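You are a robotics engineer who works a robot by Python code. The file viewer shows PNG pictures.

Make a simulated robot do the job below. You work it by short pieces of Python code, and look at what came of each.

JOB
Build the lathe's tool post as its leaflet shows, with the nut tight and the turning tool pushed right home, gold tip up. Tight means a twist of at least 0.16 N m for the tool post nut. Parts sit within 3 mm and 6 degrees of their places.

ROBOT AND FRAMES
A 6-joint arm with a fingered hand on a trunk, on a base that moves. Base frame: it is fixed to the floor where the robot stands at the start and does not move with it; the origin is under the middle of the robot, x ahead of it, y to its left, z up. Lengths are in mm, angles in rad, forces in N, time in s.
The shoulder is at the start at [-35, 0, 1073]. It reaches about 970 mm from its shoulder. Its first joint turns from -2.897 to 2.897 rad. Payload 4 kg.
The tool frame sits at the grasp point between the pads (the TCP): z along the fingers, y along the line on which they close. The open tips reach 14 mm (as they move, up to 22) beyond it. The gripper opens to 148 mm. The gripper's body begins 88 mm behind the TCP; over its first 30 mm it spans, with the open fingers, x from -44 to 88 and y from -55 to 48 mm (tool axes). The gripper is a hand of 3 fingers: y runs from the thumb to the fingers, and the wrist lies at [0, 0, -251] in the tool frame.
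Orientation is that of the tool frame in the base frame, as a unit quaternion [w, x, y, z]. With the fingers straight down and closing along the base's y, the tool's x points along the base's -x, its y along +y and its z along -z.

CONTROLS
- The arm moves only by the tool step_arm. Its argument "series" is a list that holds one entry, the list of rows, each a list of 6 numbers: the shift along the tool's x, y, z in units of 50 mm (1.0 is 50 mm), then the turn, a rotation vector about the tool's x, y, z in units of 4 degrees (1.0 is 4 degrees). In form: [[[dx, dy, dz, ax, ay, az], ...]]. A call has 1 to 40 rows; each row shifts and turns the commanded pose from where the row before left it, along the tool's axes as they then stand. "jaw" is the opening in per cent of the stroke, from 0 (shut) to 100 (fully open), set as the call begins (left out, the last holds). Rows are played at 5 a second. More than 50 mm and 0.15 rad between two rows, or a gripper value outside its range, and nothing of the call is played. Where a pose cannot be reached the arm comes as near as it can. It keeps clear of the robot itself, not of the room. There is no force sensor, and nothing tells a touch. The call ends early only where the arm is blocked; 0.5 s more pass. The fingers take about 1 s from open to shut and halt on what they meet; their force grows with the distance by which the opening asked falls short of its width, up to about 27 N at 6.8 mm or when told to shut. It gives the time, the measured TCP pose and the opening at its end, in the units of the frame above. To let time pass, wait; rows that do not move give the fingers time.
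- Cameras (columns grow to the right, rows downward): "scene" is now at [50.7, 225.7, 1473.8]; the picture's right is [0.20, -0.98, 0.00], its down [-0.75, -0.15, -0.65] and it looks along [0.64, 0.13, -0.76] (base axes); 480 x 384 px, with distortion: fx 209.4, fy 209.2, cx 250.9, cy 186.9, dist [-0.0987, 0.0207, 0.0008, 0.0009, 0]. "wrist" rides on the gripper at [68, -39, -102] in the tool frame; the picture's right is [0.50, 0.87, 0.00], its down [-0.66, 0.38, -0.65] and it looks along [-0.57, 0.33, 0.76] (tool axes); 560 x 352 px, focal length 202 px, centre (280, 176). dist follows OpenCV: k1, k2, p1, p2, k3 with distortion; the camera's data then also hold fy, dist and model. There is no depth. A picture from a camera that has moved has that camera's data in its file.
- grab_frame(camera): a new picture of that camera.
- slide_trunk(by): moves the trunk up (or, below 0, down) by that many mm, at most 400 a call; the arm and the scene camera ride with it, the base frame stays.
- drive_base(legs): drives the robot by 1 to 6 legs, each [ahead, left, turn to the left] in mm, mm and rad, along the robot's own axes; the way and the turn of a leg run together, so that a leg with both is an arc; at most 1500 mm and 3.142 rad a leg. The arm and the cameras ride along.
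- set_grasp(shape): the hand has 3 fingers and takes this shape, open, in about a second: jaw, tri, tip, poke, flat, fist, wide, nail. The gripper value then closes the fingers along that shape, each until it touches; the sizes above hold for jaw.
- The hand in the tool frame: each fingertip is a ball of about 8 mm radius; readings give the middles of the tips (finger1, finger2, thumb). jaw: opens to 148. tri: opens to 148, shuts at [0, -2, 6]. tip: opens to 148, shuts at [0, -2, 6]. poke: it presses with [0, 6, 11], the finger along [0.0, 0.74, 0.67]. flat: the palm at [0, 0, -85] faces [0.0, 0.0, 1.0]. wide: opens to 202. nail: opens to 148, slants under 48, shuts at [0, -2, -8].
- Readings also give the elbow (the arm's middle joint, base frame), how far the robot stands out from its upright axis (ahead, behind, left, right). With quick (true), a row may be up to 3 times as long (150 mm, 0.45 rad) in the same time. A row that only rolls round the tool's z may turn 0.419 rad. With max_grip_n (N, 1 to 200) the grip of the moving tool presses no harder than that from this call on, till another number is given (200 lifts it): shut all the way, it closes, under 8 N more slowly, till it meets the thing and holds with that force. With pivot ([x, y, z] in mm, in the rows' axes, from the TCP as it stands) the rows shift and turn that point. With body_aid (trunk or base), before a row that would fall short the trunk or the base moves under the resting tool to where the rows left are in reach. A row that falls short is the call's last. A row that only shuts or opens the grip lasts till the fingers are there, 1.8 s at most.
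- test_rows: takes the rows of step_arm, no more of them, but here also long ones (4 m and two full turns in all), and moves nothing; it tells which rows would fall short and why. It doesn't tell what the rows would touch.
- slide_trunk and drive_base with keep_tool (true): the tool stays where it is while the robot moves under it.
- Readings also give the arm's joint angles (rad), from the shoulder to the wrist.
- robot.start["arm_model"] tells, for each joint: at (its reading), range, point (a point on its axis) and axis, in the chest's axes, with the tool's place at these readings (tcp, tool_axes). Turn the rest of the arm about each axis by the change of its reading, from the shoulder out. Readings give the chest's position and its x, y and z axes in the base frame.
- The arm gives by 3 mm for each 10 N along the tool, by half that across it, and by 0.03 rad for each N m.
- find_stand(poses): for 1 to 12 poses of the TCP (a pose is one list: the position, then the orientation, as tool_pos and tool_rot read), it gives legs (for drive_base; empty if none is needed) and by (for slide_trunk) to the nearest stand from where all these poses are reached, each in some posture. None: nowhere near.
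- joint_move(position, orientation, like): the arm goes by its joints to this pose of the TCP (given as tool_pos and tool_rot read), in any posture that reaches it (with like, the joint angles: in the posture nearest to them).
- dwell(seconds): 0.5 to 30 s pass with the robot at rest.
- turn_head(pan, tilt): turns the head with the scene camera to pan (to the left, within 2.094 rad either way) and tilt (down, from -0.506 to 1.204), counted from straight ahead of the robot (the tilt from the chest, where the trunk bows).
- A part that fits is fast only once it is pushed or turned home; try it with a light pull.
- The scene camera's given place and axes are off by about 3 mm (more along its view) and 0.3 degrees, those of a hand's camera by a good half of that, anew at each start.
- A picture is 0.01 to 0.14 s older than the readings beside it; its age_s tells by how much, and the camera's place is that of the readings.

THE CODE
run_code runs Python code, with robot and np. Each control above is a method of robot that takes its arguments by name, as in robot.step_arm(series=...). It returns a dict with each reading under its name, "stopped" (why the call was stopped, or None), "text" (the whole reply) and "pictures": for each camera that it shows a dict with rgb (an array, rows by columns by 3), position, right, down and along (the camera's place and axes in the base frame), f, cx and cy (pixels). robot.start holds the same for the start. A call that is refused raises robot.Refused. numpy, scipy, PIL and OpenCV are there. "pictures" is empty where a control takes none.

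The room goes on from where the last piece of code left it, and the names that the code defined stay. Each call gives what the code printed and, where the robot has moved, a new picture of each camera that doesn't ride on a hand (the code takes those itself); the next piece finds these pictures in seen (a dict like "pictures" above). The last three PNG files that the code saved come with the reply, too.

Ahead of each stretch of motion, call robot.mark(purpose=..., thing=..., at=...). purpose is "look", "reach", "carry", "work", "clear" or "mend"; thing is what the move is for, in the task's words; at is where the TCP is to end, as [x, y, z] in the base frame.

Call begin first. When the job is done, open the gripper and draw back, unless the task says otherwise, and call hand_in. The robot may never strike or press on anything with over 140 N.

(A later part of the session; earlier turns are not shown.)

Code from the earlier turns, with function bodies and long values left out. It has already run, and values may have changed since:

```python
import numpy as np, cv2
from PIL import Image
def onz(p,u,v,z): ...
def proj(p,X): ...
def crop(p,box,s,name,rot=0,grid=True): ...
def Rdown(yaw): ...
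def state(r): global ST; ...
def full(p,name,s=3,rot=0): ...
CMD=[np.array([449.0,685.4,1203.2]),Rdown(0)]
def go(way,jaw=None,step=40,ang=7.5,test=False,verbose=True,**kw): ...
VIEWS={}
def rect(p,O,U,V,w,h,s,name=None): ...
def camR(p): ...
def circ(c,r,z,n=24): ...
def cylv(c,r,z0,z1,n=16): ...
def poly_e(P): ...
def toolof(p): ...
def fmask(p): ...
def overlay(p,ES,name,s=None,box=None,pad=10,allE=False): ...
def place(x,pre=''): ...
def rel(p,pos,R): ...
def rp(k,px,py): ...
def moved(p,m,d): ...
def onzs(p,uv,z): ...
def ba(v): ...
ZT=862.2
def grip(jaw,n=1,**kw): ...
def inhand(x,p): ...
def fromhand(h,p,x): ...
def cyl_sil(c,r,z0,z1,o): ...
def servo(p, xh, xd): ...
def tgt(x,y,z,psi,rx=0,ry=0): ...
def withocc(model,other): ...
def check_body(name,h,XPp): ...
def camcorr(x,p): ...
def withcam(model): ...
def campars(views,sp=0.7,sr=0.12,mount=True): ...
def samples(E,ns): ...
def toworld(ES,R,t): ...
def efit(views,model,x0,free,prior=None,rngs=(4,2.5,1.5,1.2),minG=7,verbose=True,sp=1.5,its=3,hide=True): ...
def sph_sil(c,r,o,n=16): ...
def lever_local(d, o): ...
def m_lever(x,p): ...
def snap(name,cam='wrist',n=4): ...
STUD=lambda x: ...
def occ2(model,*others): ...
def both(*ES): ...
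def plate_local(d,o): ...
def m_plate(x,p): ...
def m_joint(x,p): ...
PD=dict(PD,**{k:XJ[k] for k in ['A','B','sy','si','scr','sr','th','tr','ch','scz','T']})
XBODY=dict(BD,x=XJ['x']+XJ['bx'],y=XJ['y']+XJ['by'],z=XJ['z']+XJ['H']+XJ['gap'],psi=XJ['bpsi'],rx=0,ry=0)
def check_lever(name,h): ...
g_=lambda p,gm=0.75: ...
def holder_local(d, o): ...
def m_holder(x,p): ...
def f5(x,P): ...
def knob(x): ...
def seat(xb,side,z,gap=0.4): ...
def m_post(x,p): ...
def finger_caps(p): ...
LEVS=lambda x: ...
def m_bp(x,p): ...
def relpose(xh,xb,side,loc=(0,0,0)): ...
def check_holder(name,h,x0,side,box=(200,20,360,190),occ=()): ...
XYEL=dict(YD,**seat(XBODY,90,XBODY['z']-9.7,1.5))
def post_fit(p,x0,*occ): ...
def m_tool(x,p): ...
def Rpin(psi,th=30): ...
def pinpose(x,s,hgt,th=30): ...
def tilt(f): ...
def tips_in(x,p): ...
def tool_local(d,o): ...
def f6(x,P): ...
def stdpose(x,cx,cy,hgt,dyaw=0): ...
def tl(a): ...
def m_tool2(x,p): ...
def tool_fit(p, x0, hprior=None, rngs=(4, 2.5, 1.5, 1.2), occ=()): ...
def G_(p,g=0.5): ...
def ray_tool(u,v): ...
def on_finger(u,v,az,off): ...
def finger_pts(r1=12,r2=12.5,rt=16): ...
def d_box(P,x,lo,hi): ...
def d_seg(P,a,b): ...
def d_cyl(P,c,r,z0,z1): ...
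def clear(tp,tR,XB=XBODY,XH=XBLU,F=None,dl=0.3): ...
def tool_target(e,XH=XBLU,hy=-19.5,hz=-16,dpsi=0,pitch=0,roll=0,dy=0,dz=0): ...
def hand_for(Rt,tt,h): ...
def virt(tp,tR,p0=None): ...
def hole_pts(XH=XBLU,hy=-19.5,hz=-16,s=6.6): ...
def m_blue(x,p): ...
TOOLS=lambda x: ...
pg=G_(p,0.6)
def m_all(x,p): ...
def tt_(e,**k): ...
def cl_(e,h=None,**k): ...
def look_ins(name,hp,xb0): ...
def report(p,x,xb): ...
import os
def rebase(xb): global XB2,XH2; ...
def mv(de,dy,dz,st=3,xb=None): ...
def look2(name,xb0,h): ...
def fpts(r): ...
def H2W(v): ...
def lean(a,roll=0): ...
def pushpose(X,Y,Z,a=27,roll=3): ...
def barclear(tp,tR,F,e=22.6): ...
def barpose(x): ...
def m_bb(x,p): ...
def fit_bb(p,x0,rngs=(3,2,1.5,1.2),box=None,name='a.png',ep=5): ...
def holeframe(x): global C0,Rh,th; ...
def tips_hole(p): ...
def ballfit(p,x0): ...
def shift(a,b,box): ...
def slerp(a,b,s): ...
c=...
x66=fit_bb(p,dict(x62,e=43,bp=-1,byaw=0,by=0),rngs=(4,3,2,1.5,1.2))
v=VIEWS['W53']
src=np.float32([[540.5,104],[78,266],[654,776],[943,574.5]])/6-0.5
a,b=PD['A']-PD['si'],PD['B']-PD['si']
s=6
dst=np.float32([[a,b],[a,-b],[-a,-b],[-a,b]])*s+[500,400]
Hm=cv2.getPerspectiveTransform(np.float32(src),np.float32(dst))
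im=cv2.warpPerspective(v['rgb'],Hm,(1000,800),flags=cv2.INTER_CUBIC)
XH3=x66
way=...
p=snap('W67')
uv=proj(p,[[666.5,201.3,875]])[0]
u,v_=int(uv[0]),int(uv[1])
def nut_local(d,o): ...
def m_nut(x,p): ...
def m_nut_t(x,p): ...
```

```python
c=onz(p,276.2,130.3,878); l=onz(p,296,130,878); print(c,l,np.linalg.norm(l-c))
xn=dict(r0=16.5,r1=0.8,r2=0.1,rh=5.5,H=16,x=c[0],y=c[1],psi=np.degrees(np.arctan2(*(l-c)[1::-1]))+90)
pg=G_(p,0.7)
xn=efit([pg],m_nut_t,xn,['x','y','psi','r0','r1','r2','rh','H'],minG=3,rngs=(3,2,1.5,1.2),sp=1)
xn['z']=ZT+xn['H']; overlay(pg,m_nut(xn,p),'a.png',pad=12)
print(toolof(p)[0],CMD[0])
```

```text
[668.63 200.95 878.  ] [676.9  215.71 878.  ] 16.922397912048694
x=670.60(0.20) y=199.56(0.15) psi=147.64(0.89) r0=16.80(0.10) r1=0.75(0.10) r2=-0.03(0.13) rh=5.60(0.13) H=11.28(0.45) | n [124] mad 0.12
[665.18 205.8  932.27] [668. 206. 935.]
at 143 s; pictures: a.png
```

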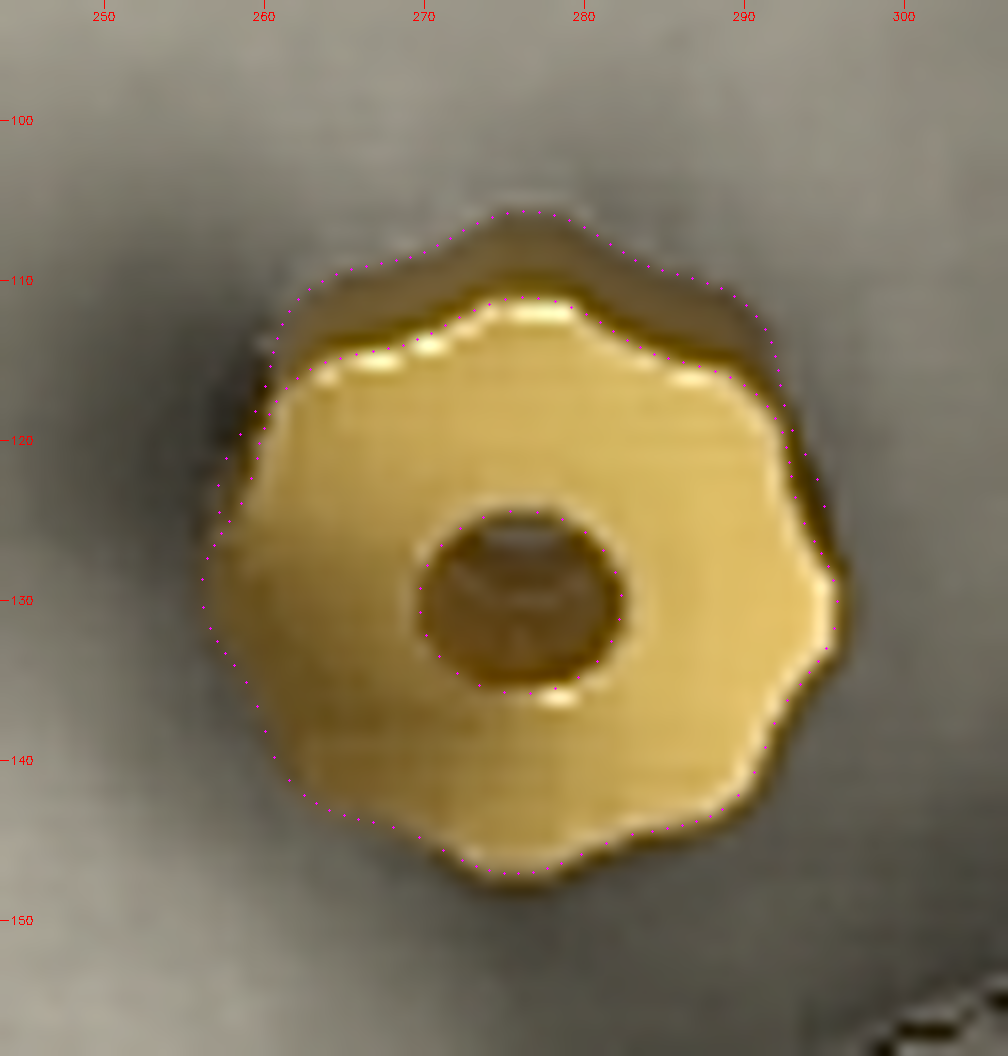

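```python
ims=[];names=[]
for nm,v in VIEWS.items():
    if 'dist' in v: continue
    P=np.array([667,201,872.]); d=P-np.array(v['position'])
    if d@np.array(v['along'])<30: continue
    uv=proj(v,[P])[0]; dist=np.linalg.norm(d)
    if 10<uv[0]<550 and 10<uv[1]<342 and dist<480 and not fmask(v)[int(uv[1]),int(uv[0])]:
        ez=np.array([0,0,1.]); n=d/dist; U=np.cross(n,ez); U/=np.linalg.norm(U); V=np.cross(n,U)
        im=rect(G_(v,0.7),P-35*U-35*V,U,V,70,70,4).copy(); cv2.putText(im,f'{nm} {dist:.0f} el{np.degrees(np.arcsin(-n[2])):.0f}',(3,14),0,0.5,(255,0,0),1); ims.append(im); names.append(nm)
print(names)
while len(ims)%4: ims.append(np.zeros_like(ims[0]))
Image.fromarray(np.vstack([np.hstack(ims[i:i+4]) for i in range(0,len(ims),4)])).save('a.png')
```

```text
['W3', 'W4', 'W67']
at 143 s; pictures: a.png
```

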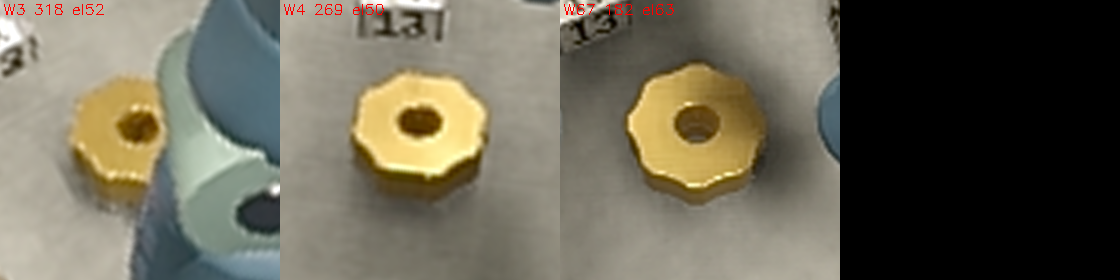

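```python
xn2=efit([G_(VIEWS['W4'],0.7),pg],m_nut,dict(xn,z=877,x=669,y=200.5,r0=16.4),['x','y','z','psi','r0','H'],minG=3,rngs=(3,2,1.5,1.2),sp=1)
ims=[]
for nm,box in (('W63',(295,200,345,250)),('W58',(280,245,330,295)),('W66',(290,210,340,260)),('W53',(200,200,270,270))):
    v=VIEWS[nm]; im=G_(v,0.9)['rgb'][box[1]:box[3],box[0]:box[2]]; ims.append(cv2.resize(im[::-1,::-1],(500,500),interpolation=cv2.INTER_CUBIC))
Image.fromarray(np.vstack([np.hstack(ims[:2]),np.hstack(ims[2:])])).save('a.png')
s=snap('S67','scene'); crop(s,(262,160,400,225),8,'b.png')
```

```text
x=668.94(0.20) y=200.70(0.10) z=876.85(0.34) psi=147.98(0.81) r0=16.30(0.08) H=10.94(0.38) | n [118, 123] mad 0.18
at 143 s; pictures: a.png, b.png
```

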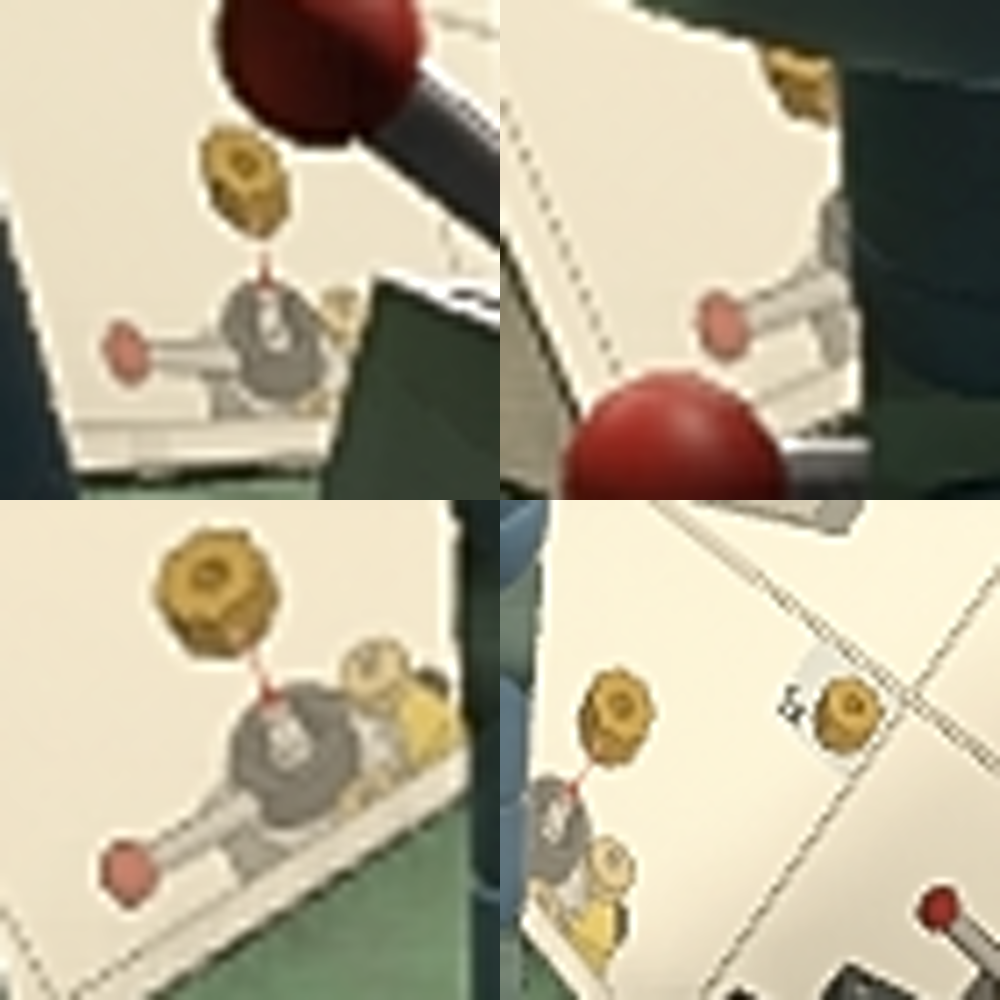

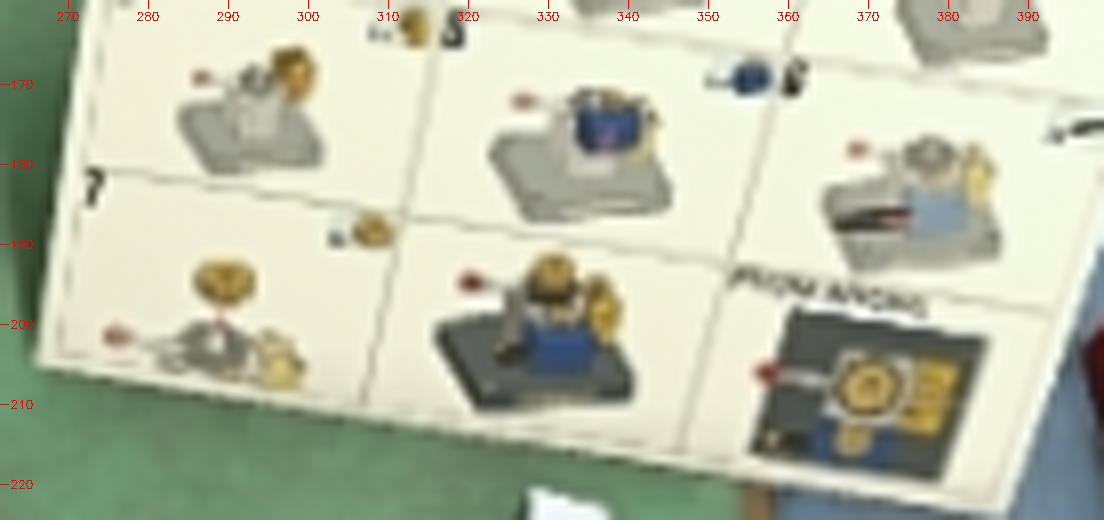

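```python
ND=dict(xn2)
t1=rel(p,[xn2['x'],xn2['y'],882.3],Rdown(-60))
go([(t1[0]+[0,0,14],t1[1],18),(t1[0],t1[1],7)],jaw=31)
p=snap('W68'); pg=G_(p,0.7)
x68=efit([pg],m_nut,xn2,['x','y','z','psi'],prior={'z':(876.85,1)},minG=3,rngs=(3,2,1.5,1.2),sp=1)
overlay(pg,m_nut(x68,p),'a.png',pad=30)
print(toolof(p)[0],inhand(x68,p)[1],ST['fingertips'])
x68b=efit([pg,G_(VIEWS['W67'],0.7)],m_nut,xn2,['x','y','z','psi','r0','H','rh'],minG=3,rngs=(3,2,1.5,1.2),sp=1)
```

```text
t 144.7 pos [668.2 202.8 883.7] err [-3.57  1.9  -1.33] rot err deg [0.09, -0.11, -0.18] w 45.6 j [0.735, 0.796, 0.0, 1.157, 0.122, 1.063, -1.312]
x=668.81(0.16) y=201.80(0.10) z=878.30(0.27) psi=147.87(0.58) | n [206] mad 0.18
[669.35 202.3  882.45] [-0.14 -0.7   4.15] [[27.2, 15.0, 5.9], [-27.2, 14.7, 6.5], [0.4, -31.3, 6.2]]
x=668.68(0.35) y=201.79(0.22) z=878.42(0.58) psi=147.69(0.52) r0=16.31(0.10) H=10.76(0.24) rh=5.36(0.08) | n [202, 109] mad 0.23
at 145 s; pictures: scene, a.png
```

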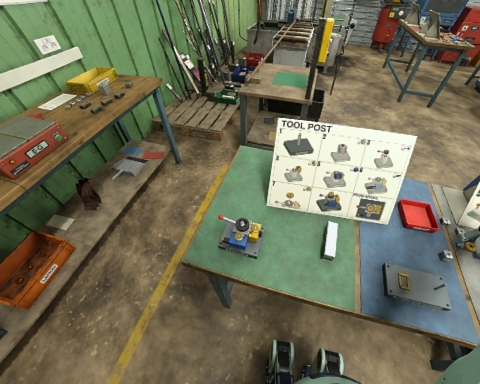

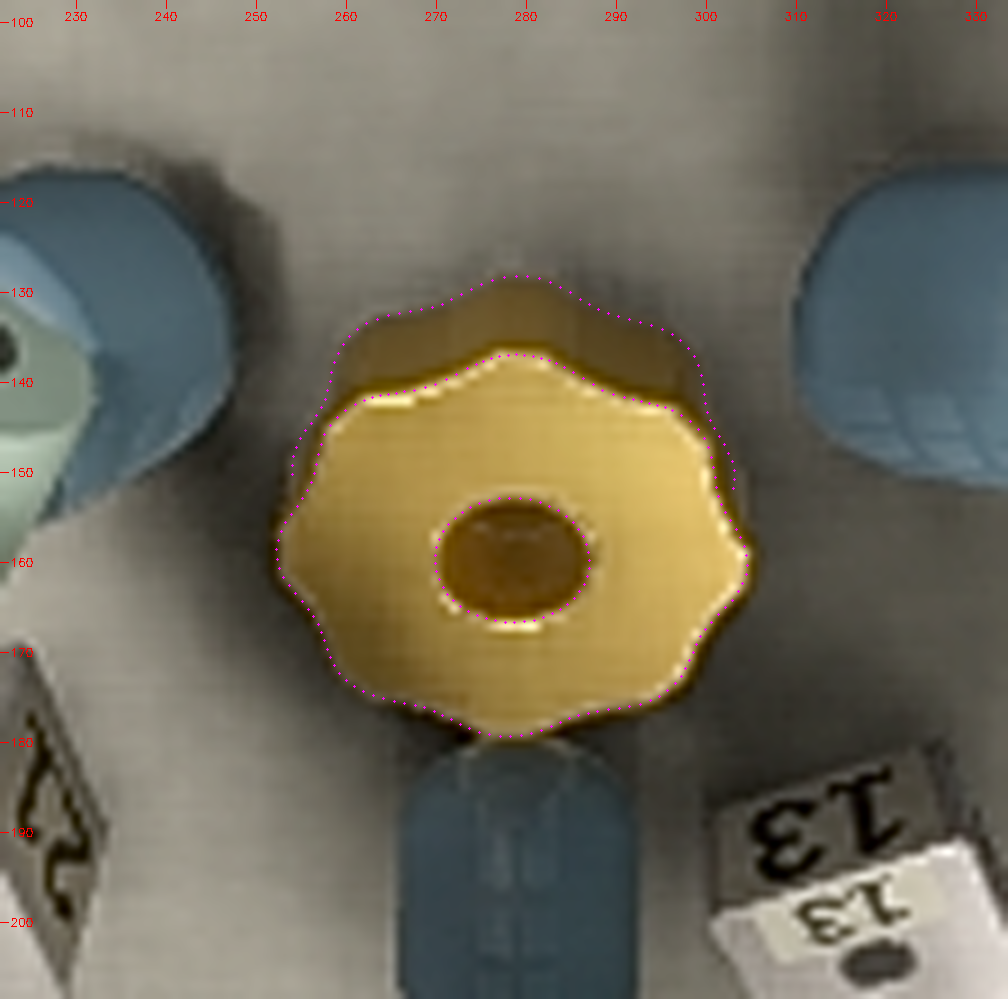

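```python
ND=dict(x68b)
grip(16,1,max_grip_n=14); grip(16,1)
robot.mark(purpose='carry',thing='tool post nut',at=[575,939,980])
h=inhand(x68,p)
go([(CMD[0]+[0,0,8],CMD[1],8),(CMD[0]+[-4,4,45],Rdown(-50),19)])
print(ST['fingertips'])
p=snap('W69'); pg=G_(p,0.7)
x69=efit([pg],m_nut,fromhand(h,p,ND),['x','y','z','psi','rx','ry'],minG=3,rngs=(3,2,1.5,1.2),sp=1)
overlay(pg,m_nut(x69,p),'a.png',pad=30)
hn=inhand(x69,p); print(hn[1],hn[0][:,2])
```

```text
t 145.8 None w 33.4 tips [[18.7, 10.4, 3.5], [-18.4, 11.1, 5.0], [0.0, -21.3, 4.4]] radii [21.4, 21.5, 21.3] pos [668.1, 202.8, 883.4]
t 146.1 None w 33.4 tips [[18.7, 10.4, 3.5], [-18.4, 11.1, 5.0], [0.0, -21.3, 4.4]] radii [21.4, 21.5, 21.3] pos [668.1, 202.7, 883.4]
t 147.2 pos [663.7 206.5 926.9] err [-4.07  1.6  -3.13] rot err deg [0.0, 0.0, -0.05] w 33.5 j [0.745, 0.73, 0.0, 1.152, 0.126, 1.14, -1.491]
[[18.7, 10.4, 3.5], [-18.4, 11.1, 5.0], [0.0, -21.3, 4.4]]
x=665.19(0.34) y=205.18(0.15) z=923.64(0.50) psi=155.24(0.86) rx=-0.07(0.79) ry=-0.34(0.68) | n [130] mad 0.19
[-0.44 -0.1   4.25] [ 0.01 -0.   -1.  ]
at 147 s; pictures: scene, a.png
```

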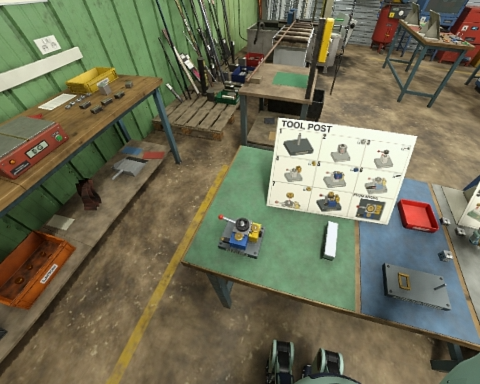

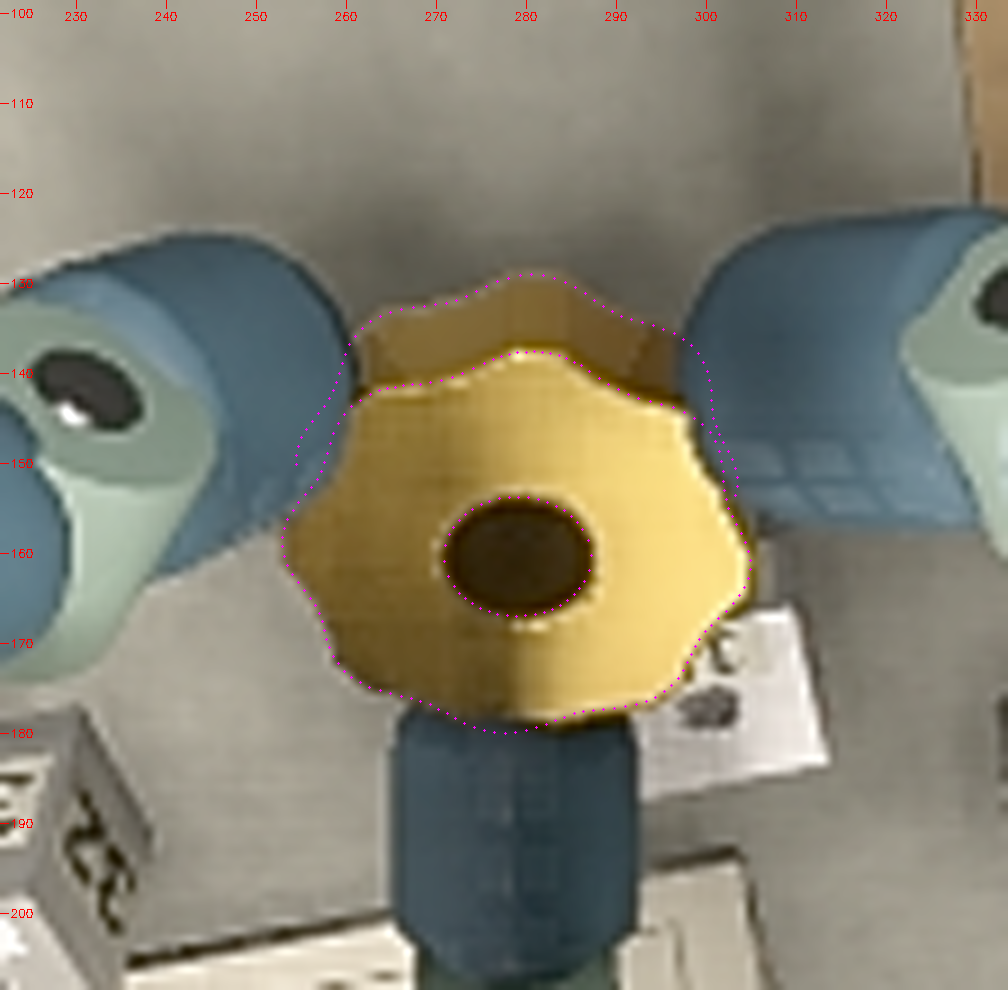

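```python
way=[([645,280,995],Rdown(-26),36),([595,680,1020],Rdown(60),42),([580,890,1020],Rdown(100),42),([577,937,1012],Rdown(108),24)]
go(way,test=True,ang=8.3)
go(way,ang=8.3)
print(ST['fingertips'],ST["joints allow a turn about the tool's z of"])
p=snap('W70'); pg=G_(p,0.7); full(p,'c.png',2)
x70=efit([pg],m_nut,fromhand(hn,p,ND),['x','y','z','psi','rx','ry'],minG=3,rngs=(3,2,1.5,1.2),sp=1)
hh=inhand(x70,p); print(hh[1],hh[0][:,2])
xB=efit([pg],occ2(m_all,([],m_nut(x70,p)[1]),STUD(XBODY),m_blue(XH3,p),m_holder(XYEL,p)),dict(XBODY,dl=0),['x','y','z','psi','dl'],prior={'z':(933.8,0.7),'psi':(-4.1,1)},minG=4,rngs=(4,3,2,1.5,1.2),sp=1)
overlay(pg,both(m_all(xB,p),m_nut(x70,p)),'a.png',box=(220,70,340,190),s=9)
```

```text
22 every row is in reach
fingertips at the last pose, as now bent (base frame): [[569.0, 917.0, 1007.0], [557.0, 953.0, 1006.0], [594.0, 945.0, 1006.0]]
t 152.1 pos [ 573.   937.4 1008.9] err [-4.   0.4 -3.1] rot err deg [-0.03, 0.16, -0.18] w 33.6 j [-0.728, 0.269, 0.0, 1.703, -0.126, 1.049, -2.67]
[[19.2, 9.9, 3.7], [-19.1, 9.9, 5.2], [-0.5, -21.3, 3.4]] [5.585, -0.349]
x=574.46(0.22) y=936.70(0.22) z=1007.15(0.44) psi=-47.69(0.92) rx=-0.15(0.73) ry=-3.74(0.75) | n [116] mad 0.21
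[ 0.88 -0.55  2.14] [-0.02  0.06 -1.  ]
x=576.44(0.09) y=938.47(0.08) z=933.17(0.31) psi=-3.23(0.23) dl=-0.67(0.55) | n [448] mad 0.18
at 152 s; pictures: scene, c.png, a.png
```

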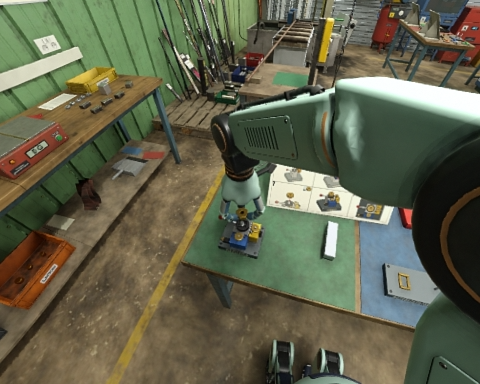

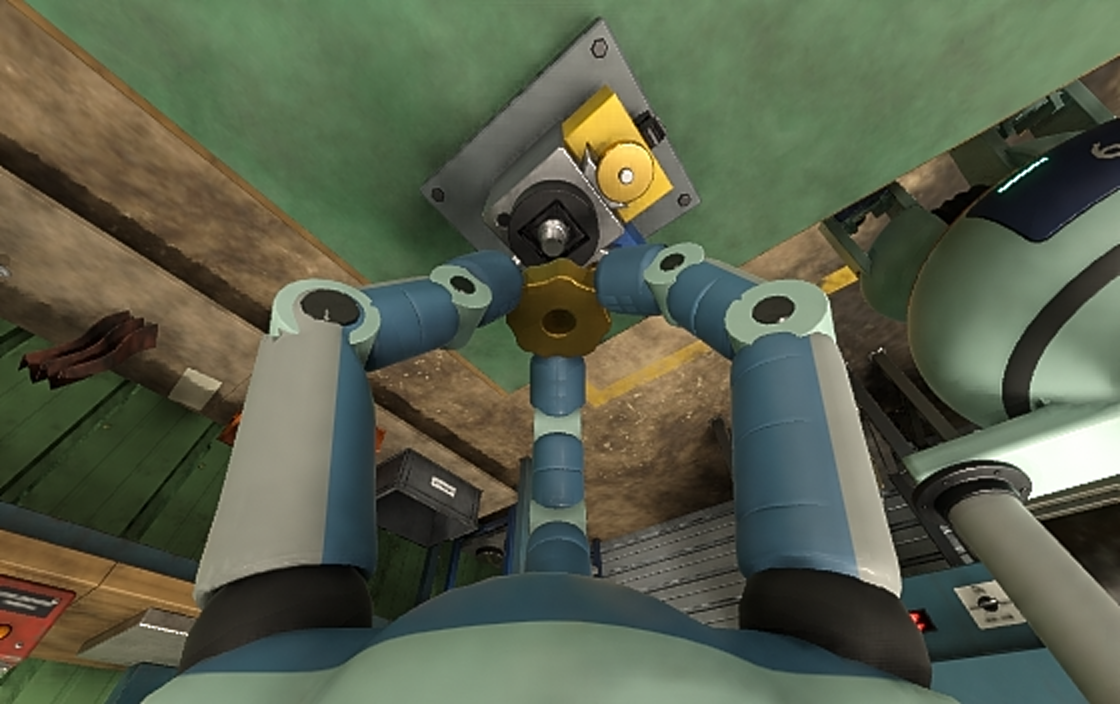

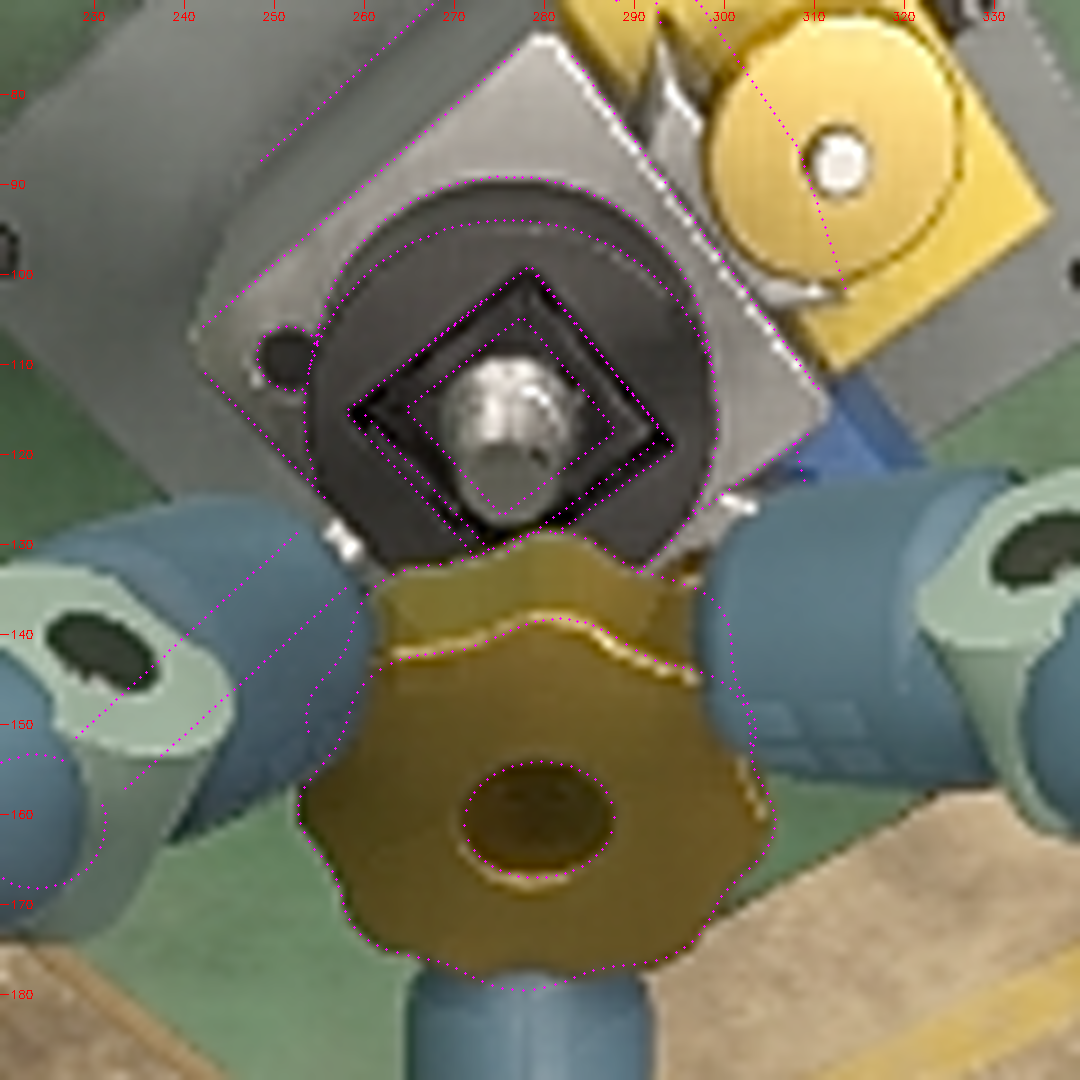

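```python
ims=[]
for nm in ('W69','W70'):
    v=VIEWS[nm]; overlay(G_(v,0.6),m_nut(fromhand(hn,v,ND),v),'t.png',box=(245,115,315,190),s=8); ims.append(np.array(Image.open('t.png')))
os.remove('t.png'); Image.fromarray(np.hstack(ims)).save('a.png')
def m_tip(x,p): return poly_e(circ((x['x'],x['y']),x['r'],x['z'],24)),[]
xs=efit([pg],m_tip,dict(x=576.4,y=938.5,z=955.3,r=4.4),['x','y','r'],minG=3,rngs=(2,1.5,1.2),sp=1)
overlay(pg,m_tip(xs,p),'b.png',pad=15)
print(toolof(p)[0],CMD[0])
```

```text
x=576.42(0.19) y=938.59(0.18) r=4.37(0.13) | n [22] mad 0.18
[ 573.67  937.36 1009.3 ] [ 577.  937. 1012.]
at 152 s; pictures: a.png, b.png
```

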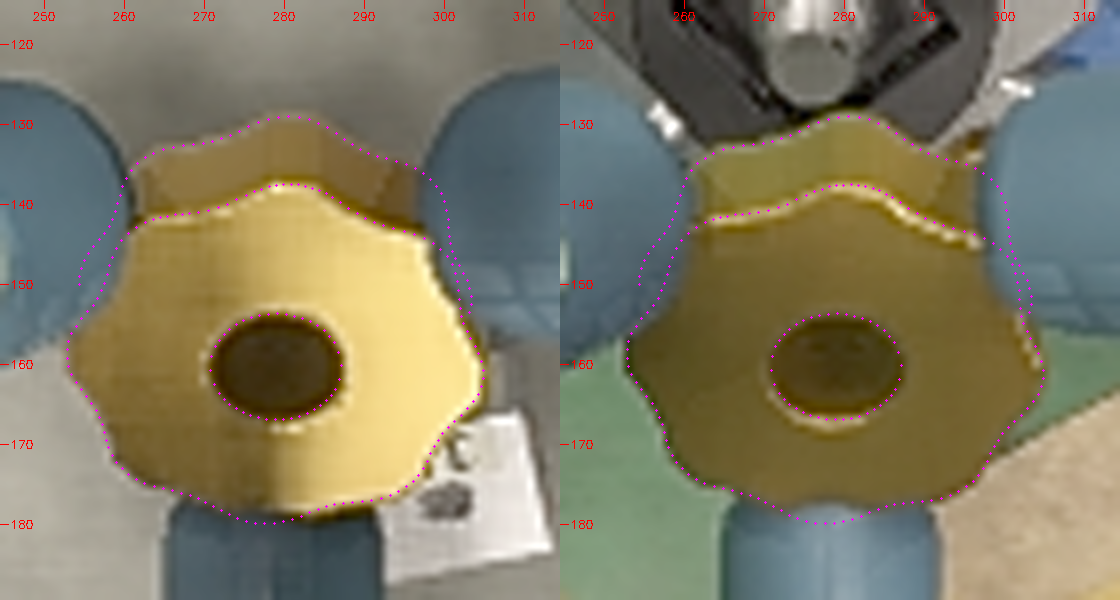

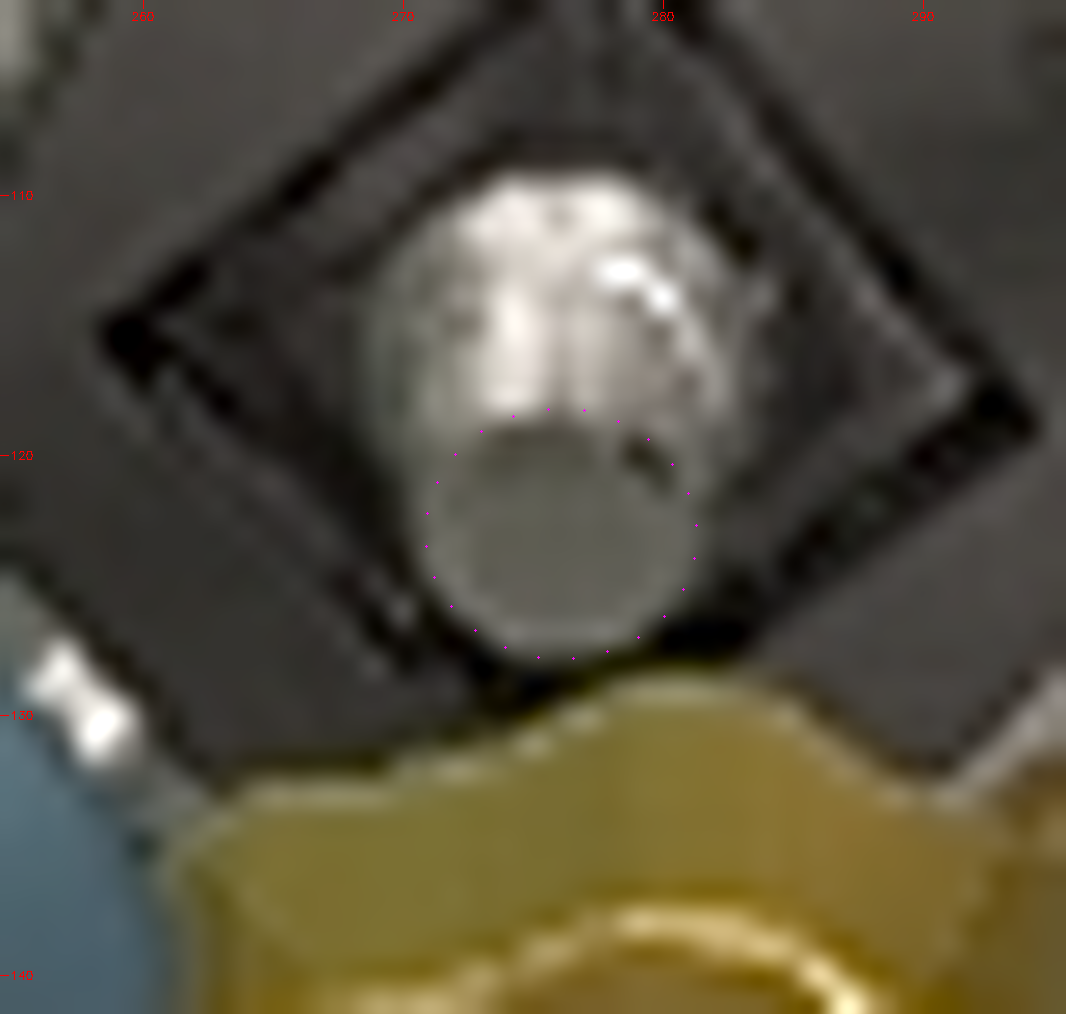

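```python
XB4=xB
def nut_goal(p,xy,ztop,yaw):
    R=Rdown(yaw); return rel(p,np.array([xy[0],xy[1],ztop])-R.apply(hn[1]),R)
go([nut_goal(p,(576.42,938.55),955.3+16+3.5,121)+(11,)])
def look_nut(name,xB0,box=(215,70,345,200)):
    p=snap(name); pg=G_(p,0.7); xn=fromhand(hn,p,ND)
    xB=efit([pg],occ2(m_all,([],m_nut(xn,p)[1]),STUD(xB0),m_blue(XH3,p),m_holder(XYEL,p)),xB0,['x','y','z','psi','dl'],prior={'z':(xB0['z'],0.7),'psi':(xB0['psi'],1),'dl':(xB0['dl'],1)},minG=4,rngs=(4,3,2,1.5,1.2),sp=1)
    overlay(pg,both(m_all(xB,p),m_nut(xn,p)),'a.png',box=box,s=8); crop(pg,box,8,'b.png')
    tp,tR=toolof(p); print('nut top - body top',np.array([xn[k]-xB[k] for k in 'xyz']),'tcp - body',tp-[xB[k] for k in 'xyz'],'tilt',np.degrees(tR.apply([0,0,-1])[:2]))
    return p,xB,xn
p,xB71,xn71=look_nut('W71',XB4)
```

```text
t 153.2 pos [577.3 937.7 979.7] err [-2.58 -0.06 -2.05] rot err deg [0.16, -0.23, 0.03] w 33.6 j [-0.721, 0.305, 0.0, 1.74, -0.14, 0.963, -2.896]
x=575.63(0.12) y=939.05(0.08) z=934.22(0.35) psi=-2.93(0.22) dl=0.15(0.28) | n [347] mad 0.17
nut top - body top [ 0.8  -0.24 43.1 ] tcp - body [ 0.9  -0.7  47.34] tilt [-0.47 -0.32]
at 153 s; pictures: scene, a.png, b.png
```

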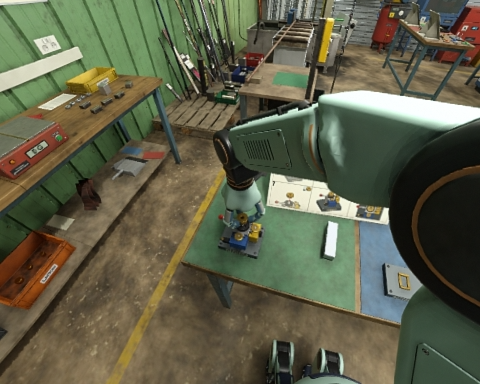

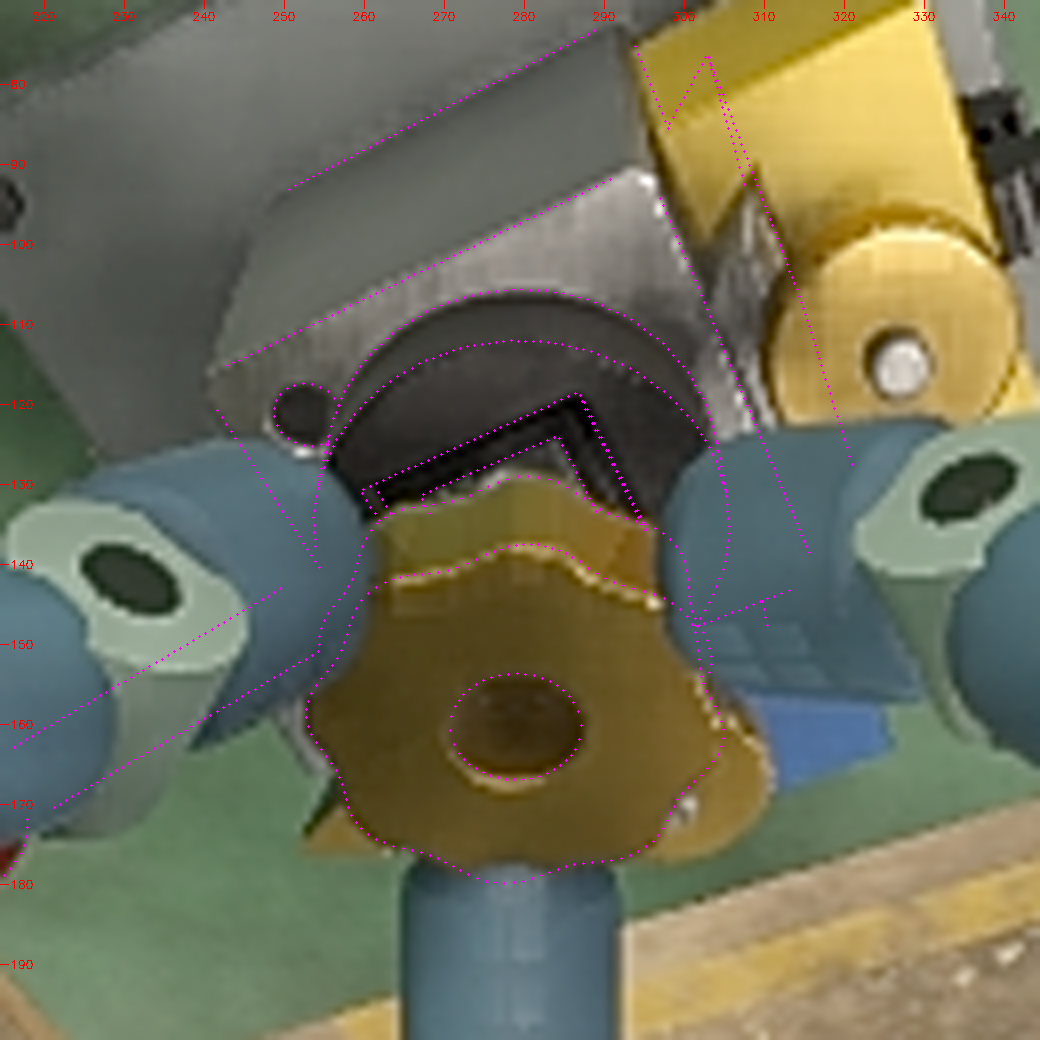

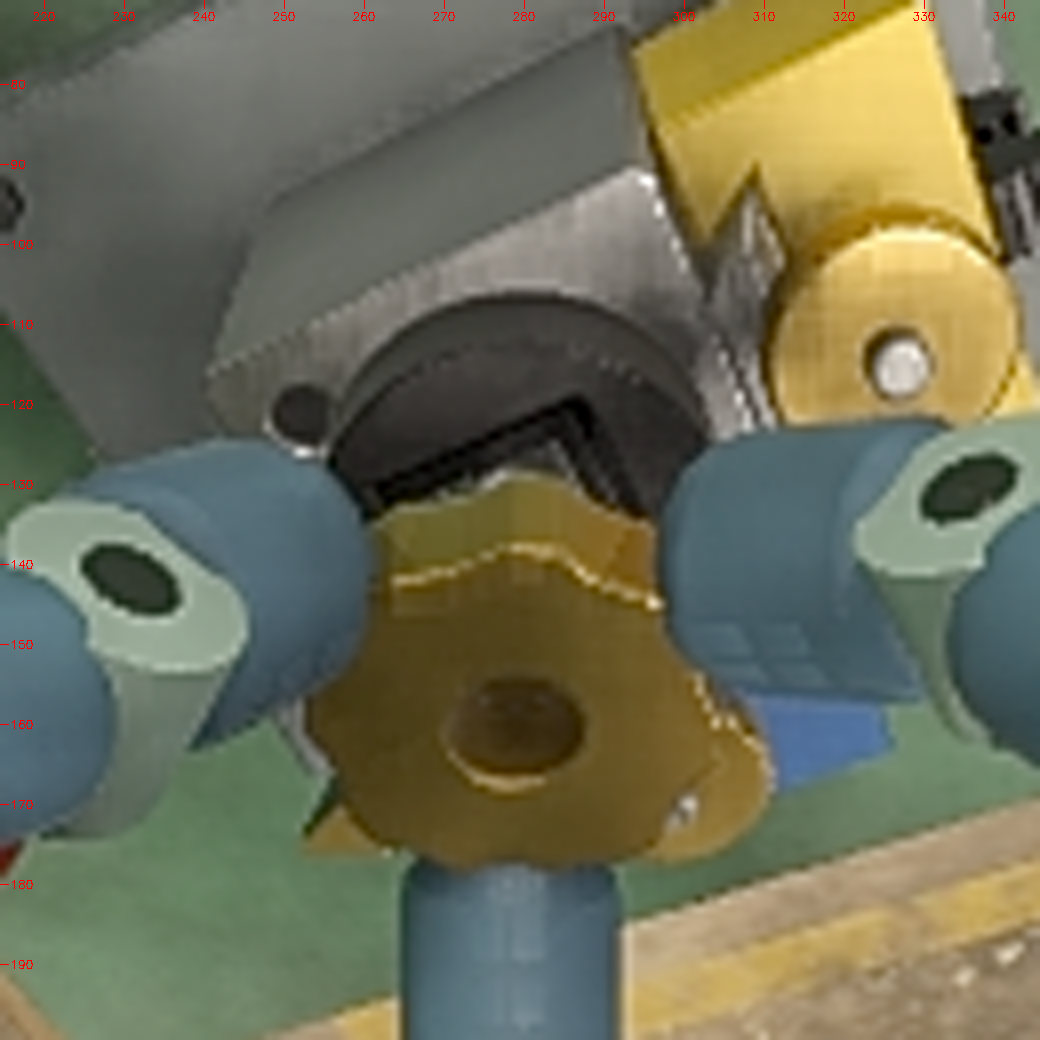

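```python
t1=nut_goal(p,(xB71['x'],xB71['y']),xn71['z']-2,121); print(t1[0]-CMD[0],np.degrees((t1[1]*CMD[1].inv()).as_rotvec()))
t1=(t1[0],slerp(CMD[1],t1[1],0.6)); z71=CMD[0][2]
go([t1+(3,),(t1[0]+[0,0,-6],t1[1],2)])
p,xB72,xn72=look_nut('W72',xB71); print('cmd down',z71-CMD[0][2],ST['fingertips'])
```

```text
[-0.76  0.27 -2.  ] [-0.32  0.47 -0.2 ]
t 154.3 pos [574.9 940.5 972.5] err [-4.22  2.47 -1.25] rot err deg [0.37, -0.0, 0.3] w 33.6 j [-0.719, 0.318, 0.0, 1.745, -0.134, 0.955, -2.897]
x=575.31(0.13) y=938.53(0.08) z=933.98(0.34) psi=-2.94(0.22) dl=0.15(0.27) | n [334] mad 0.18
nut top - body top [-0.77  0.55 35.08] tcp - body [-0.63  0.1  39.33] tilt [ 0.06 -0.21]
cmd down 7.99849462699467 [[19.2, 9.9, 3.7], [-19.1, 9.9, 5.2], [-0.5, -21.3, 3.4]]
at 154 s; pictures: scene, a.png, b.png
```

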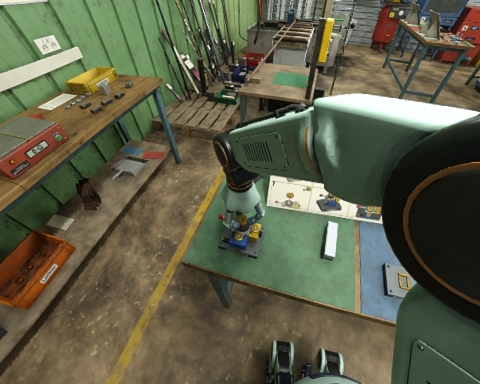

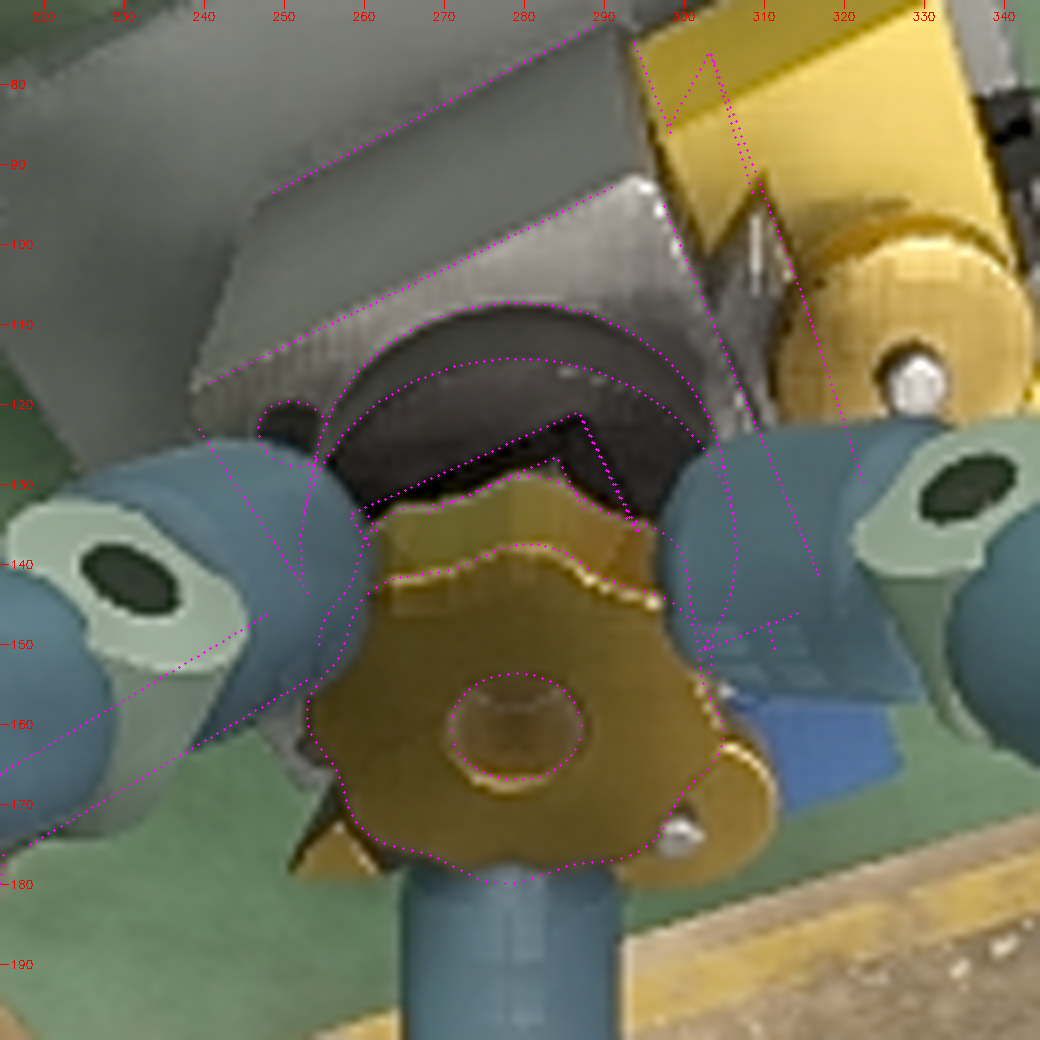

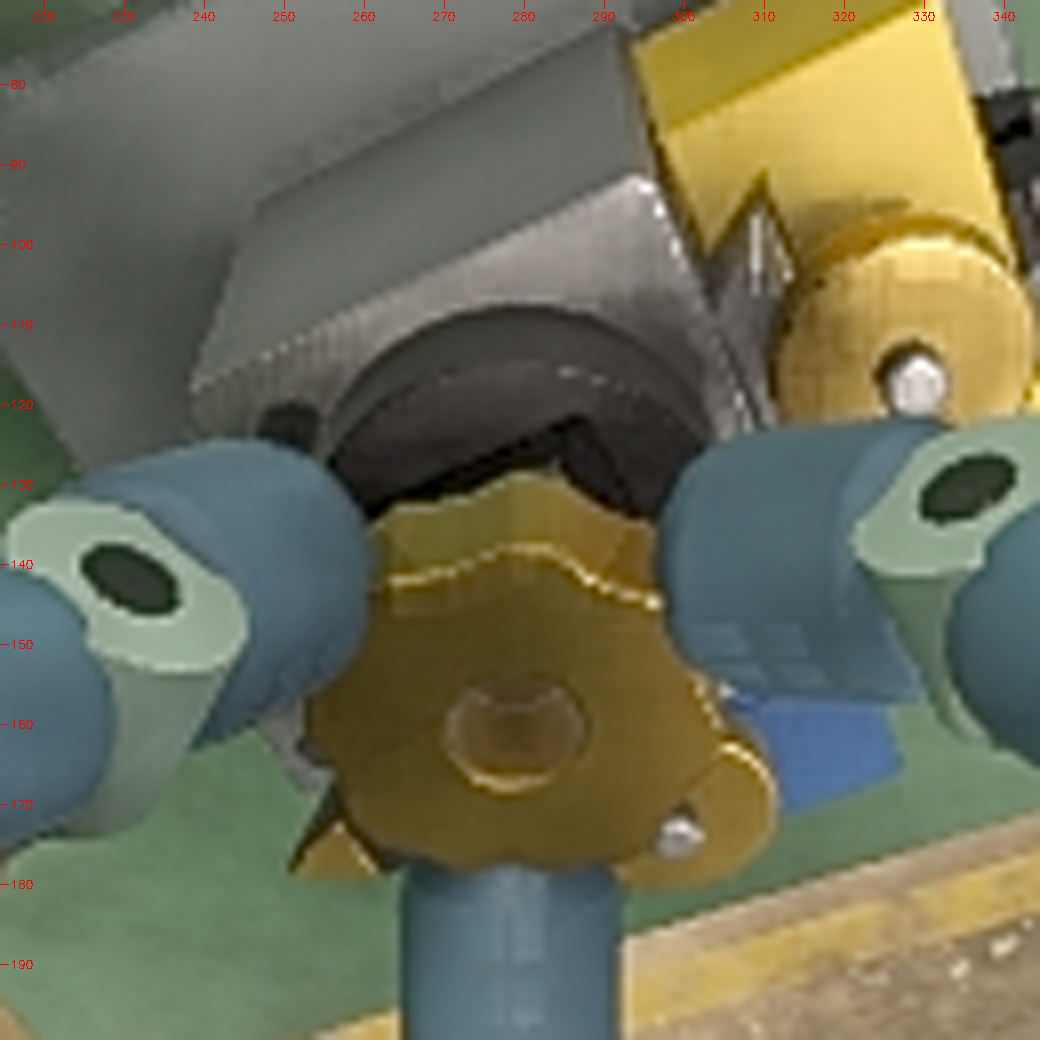

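```python
z72=CMD[0][2]
go([(CMD[0]+[0.4,-0.3,-4],CMD[1],1.4)])
p,xB73,xn73=look_nut('W73',xB72); print('cmd down',z72-CMD[0][2],ST['fingertips'])
print('nut shift px',shift(VIEWS['W72'],p,(264,136,297,150)))
```

```text
t 155.1 pos [575.7 939.7 971.2] err [-3.82  1.97  1.45] rot err deg [0.43, 0.1, 0.3] w 34.0 j [-0.717, 0.321, 0.0, 1.745, -0.133, 0.948, -2.901]
x=575.69(0.13) y=939.98(0.09) z=934.16(0.35) psi=-2.70(0.22) dl=-0.05(0.27) | n [305] mad 0.16
nut top - body top [-0.66  0.7  33.05] tcp - body [-0.53  0.25 37.3 ] tilt [-0.07 -0.21]
cmd down 4.0 [[19.2, 9.9, 3.7], [-20.4, 11.3, 5.0], [-0.5, -21.3, 3.4]]
nut shift px [-0.25  0.95]
at 155 s; pictures: scene, a.png, b.png
```

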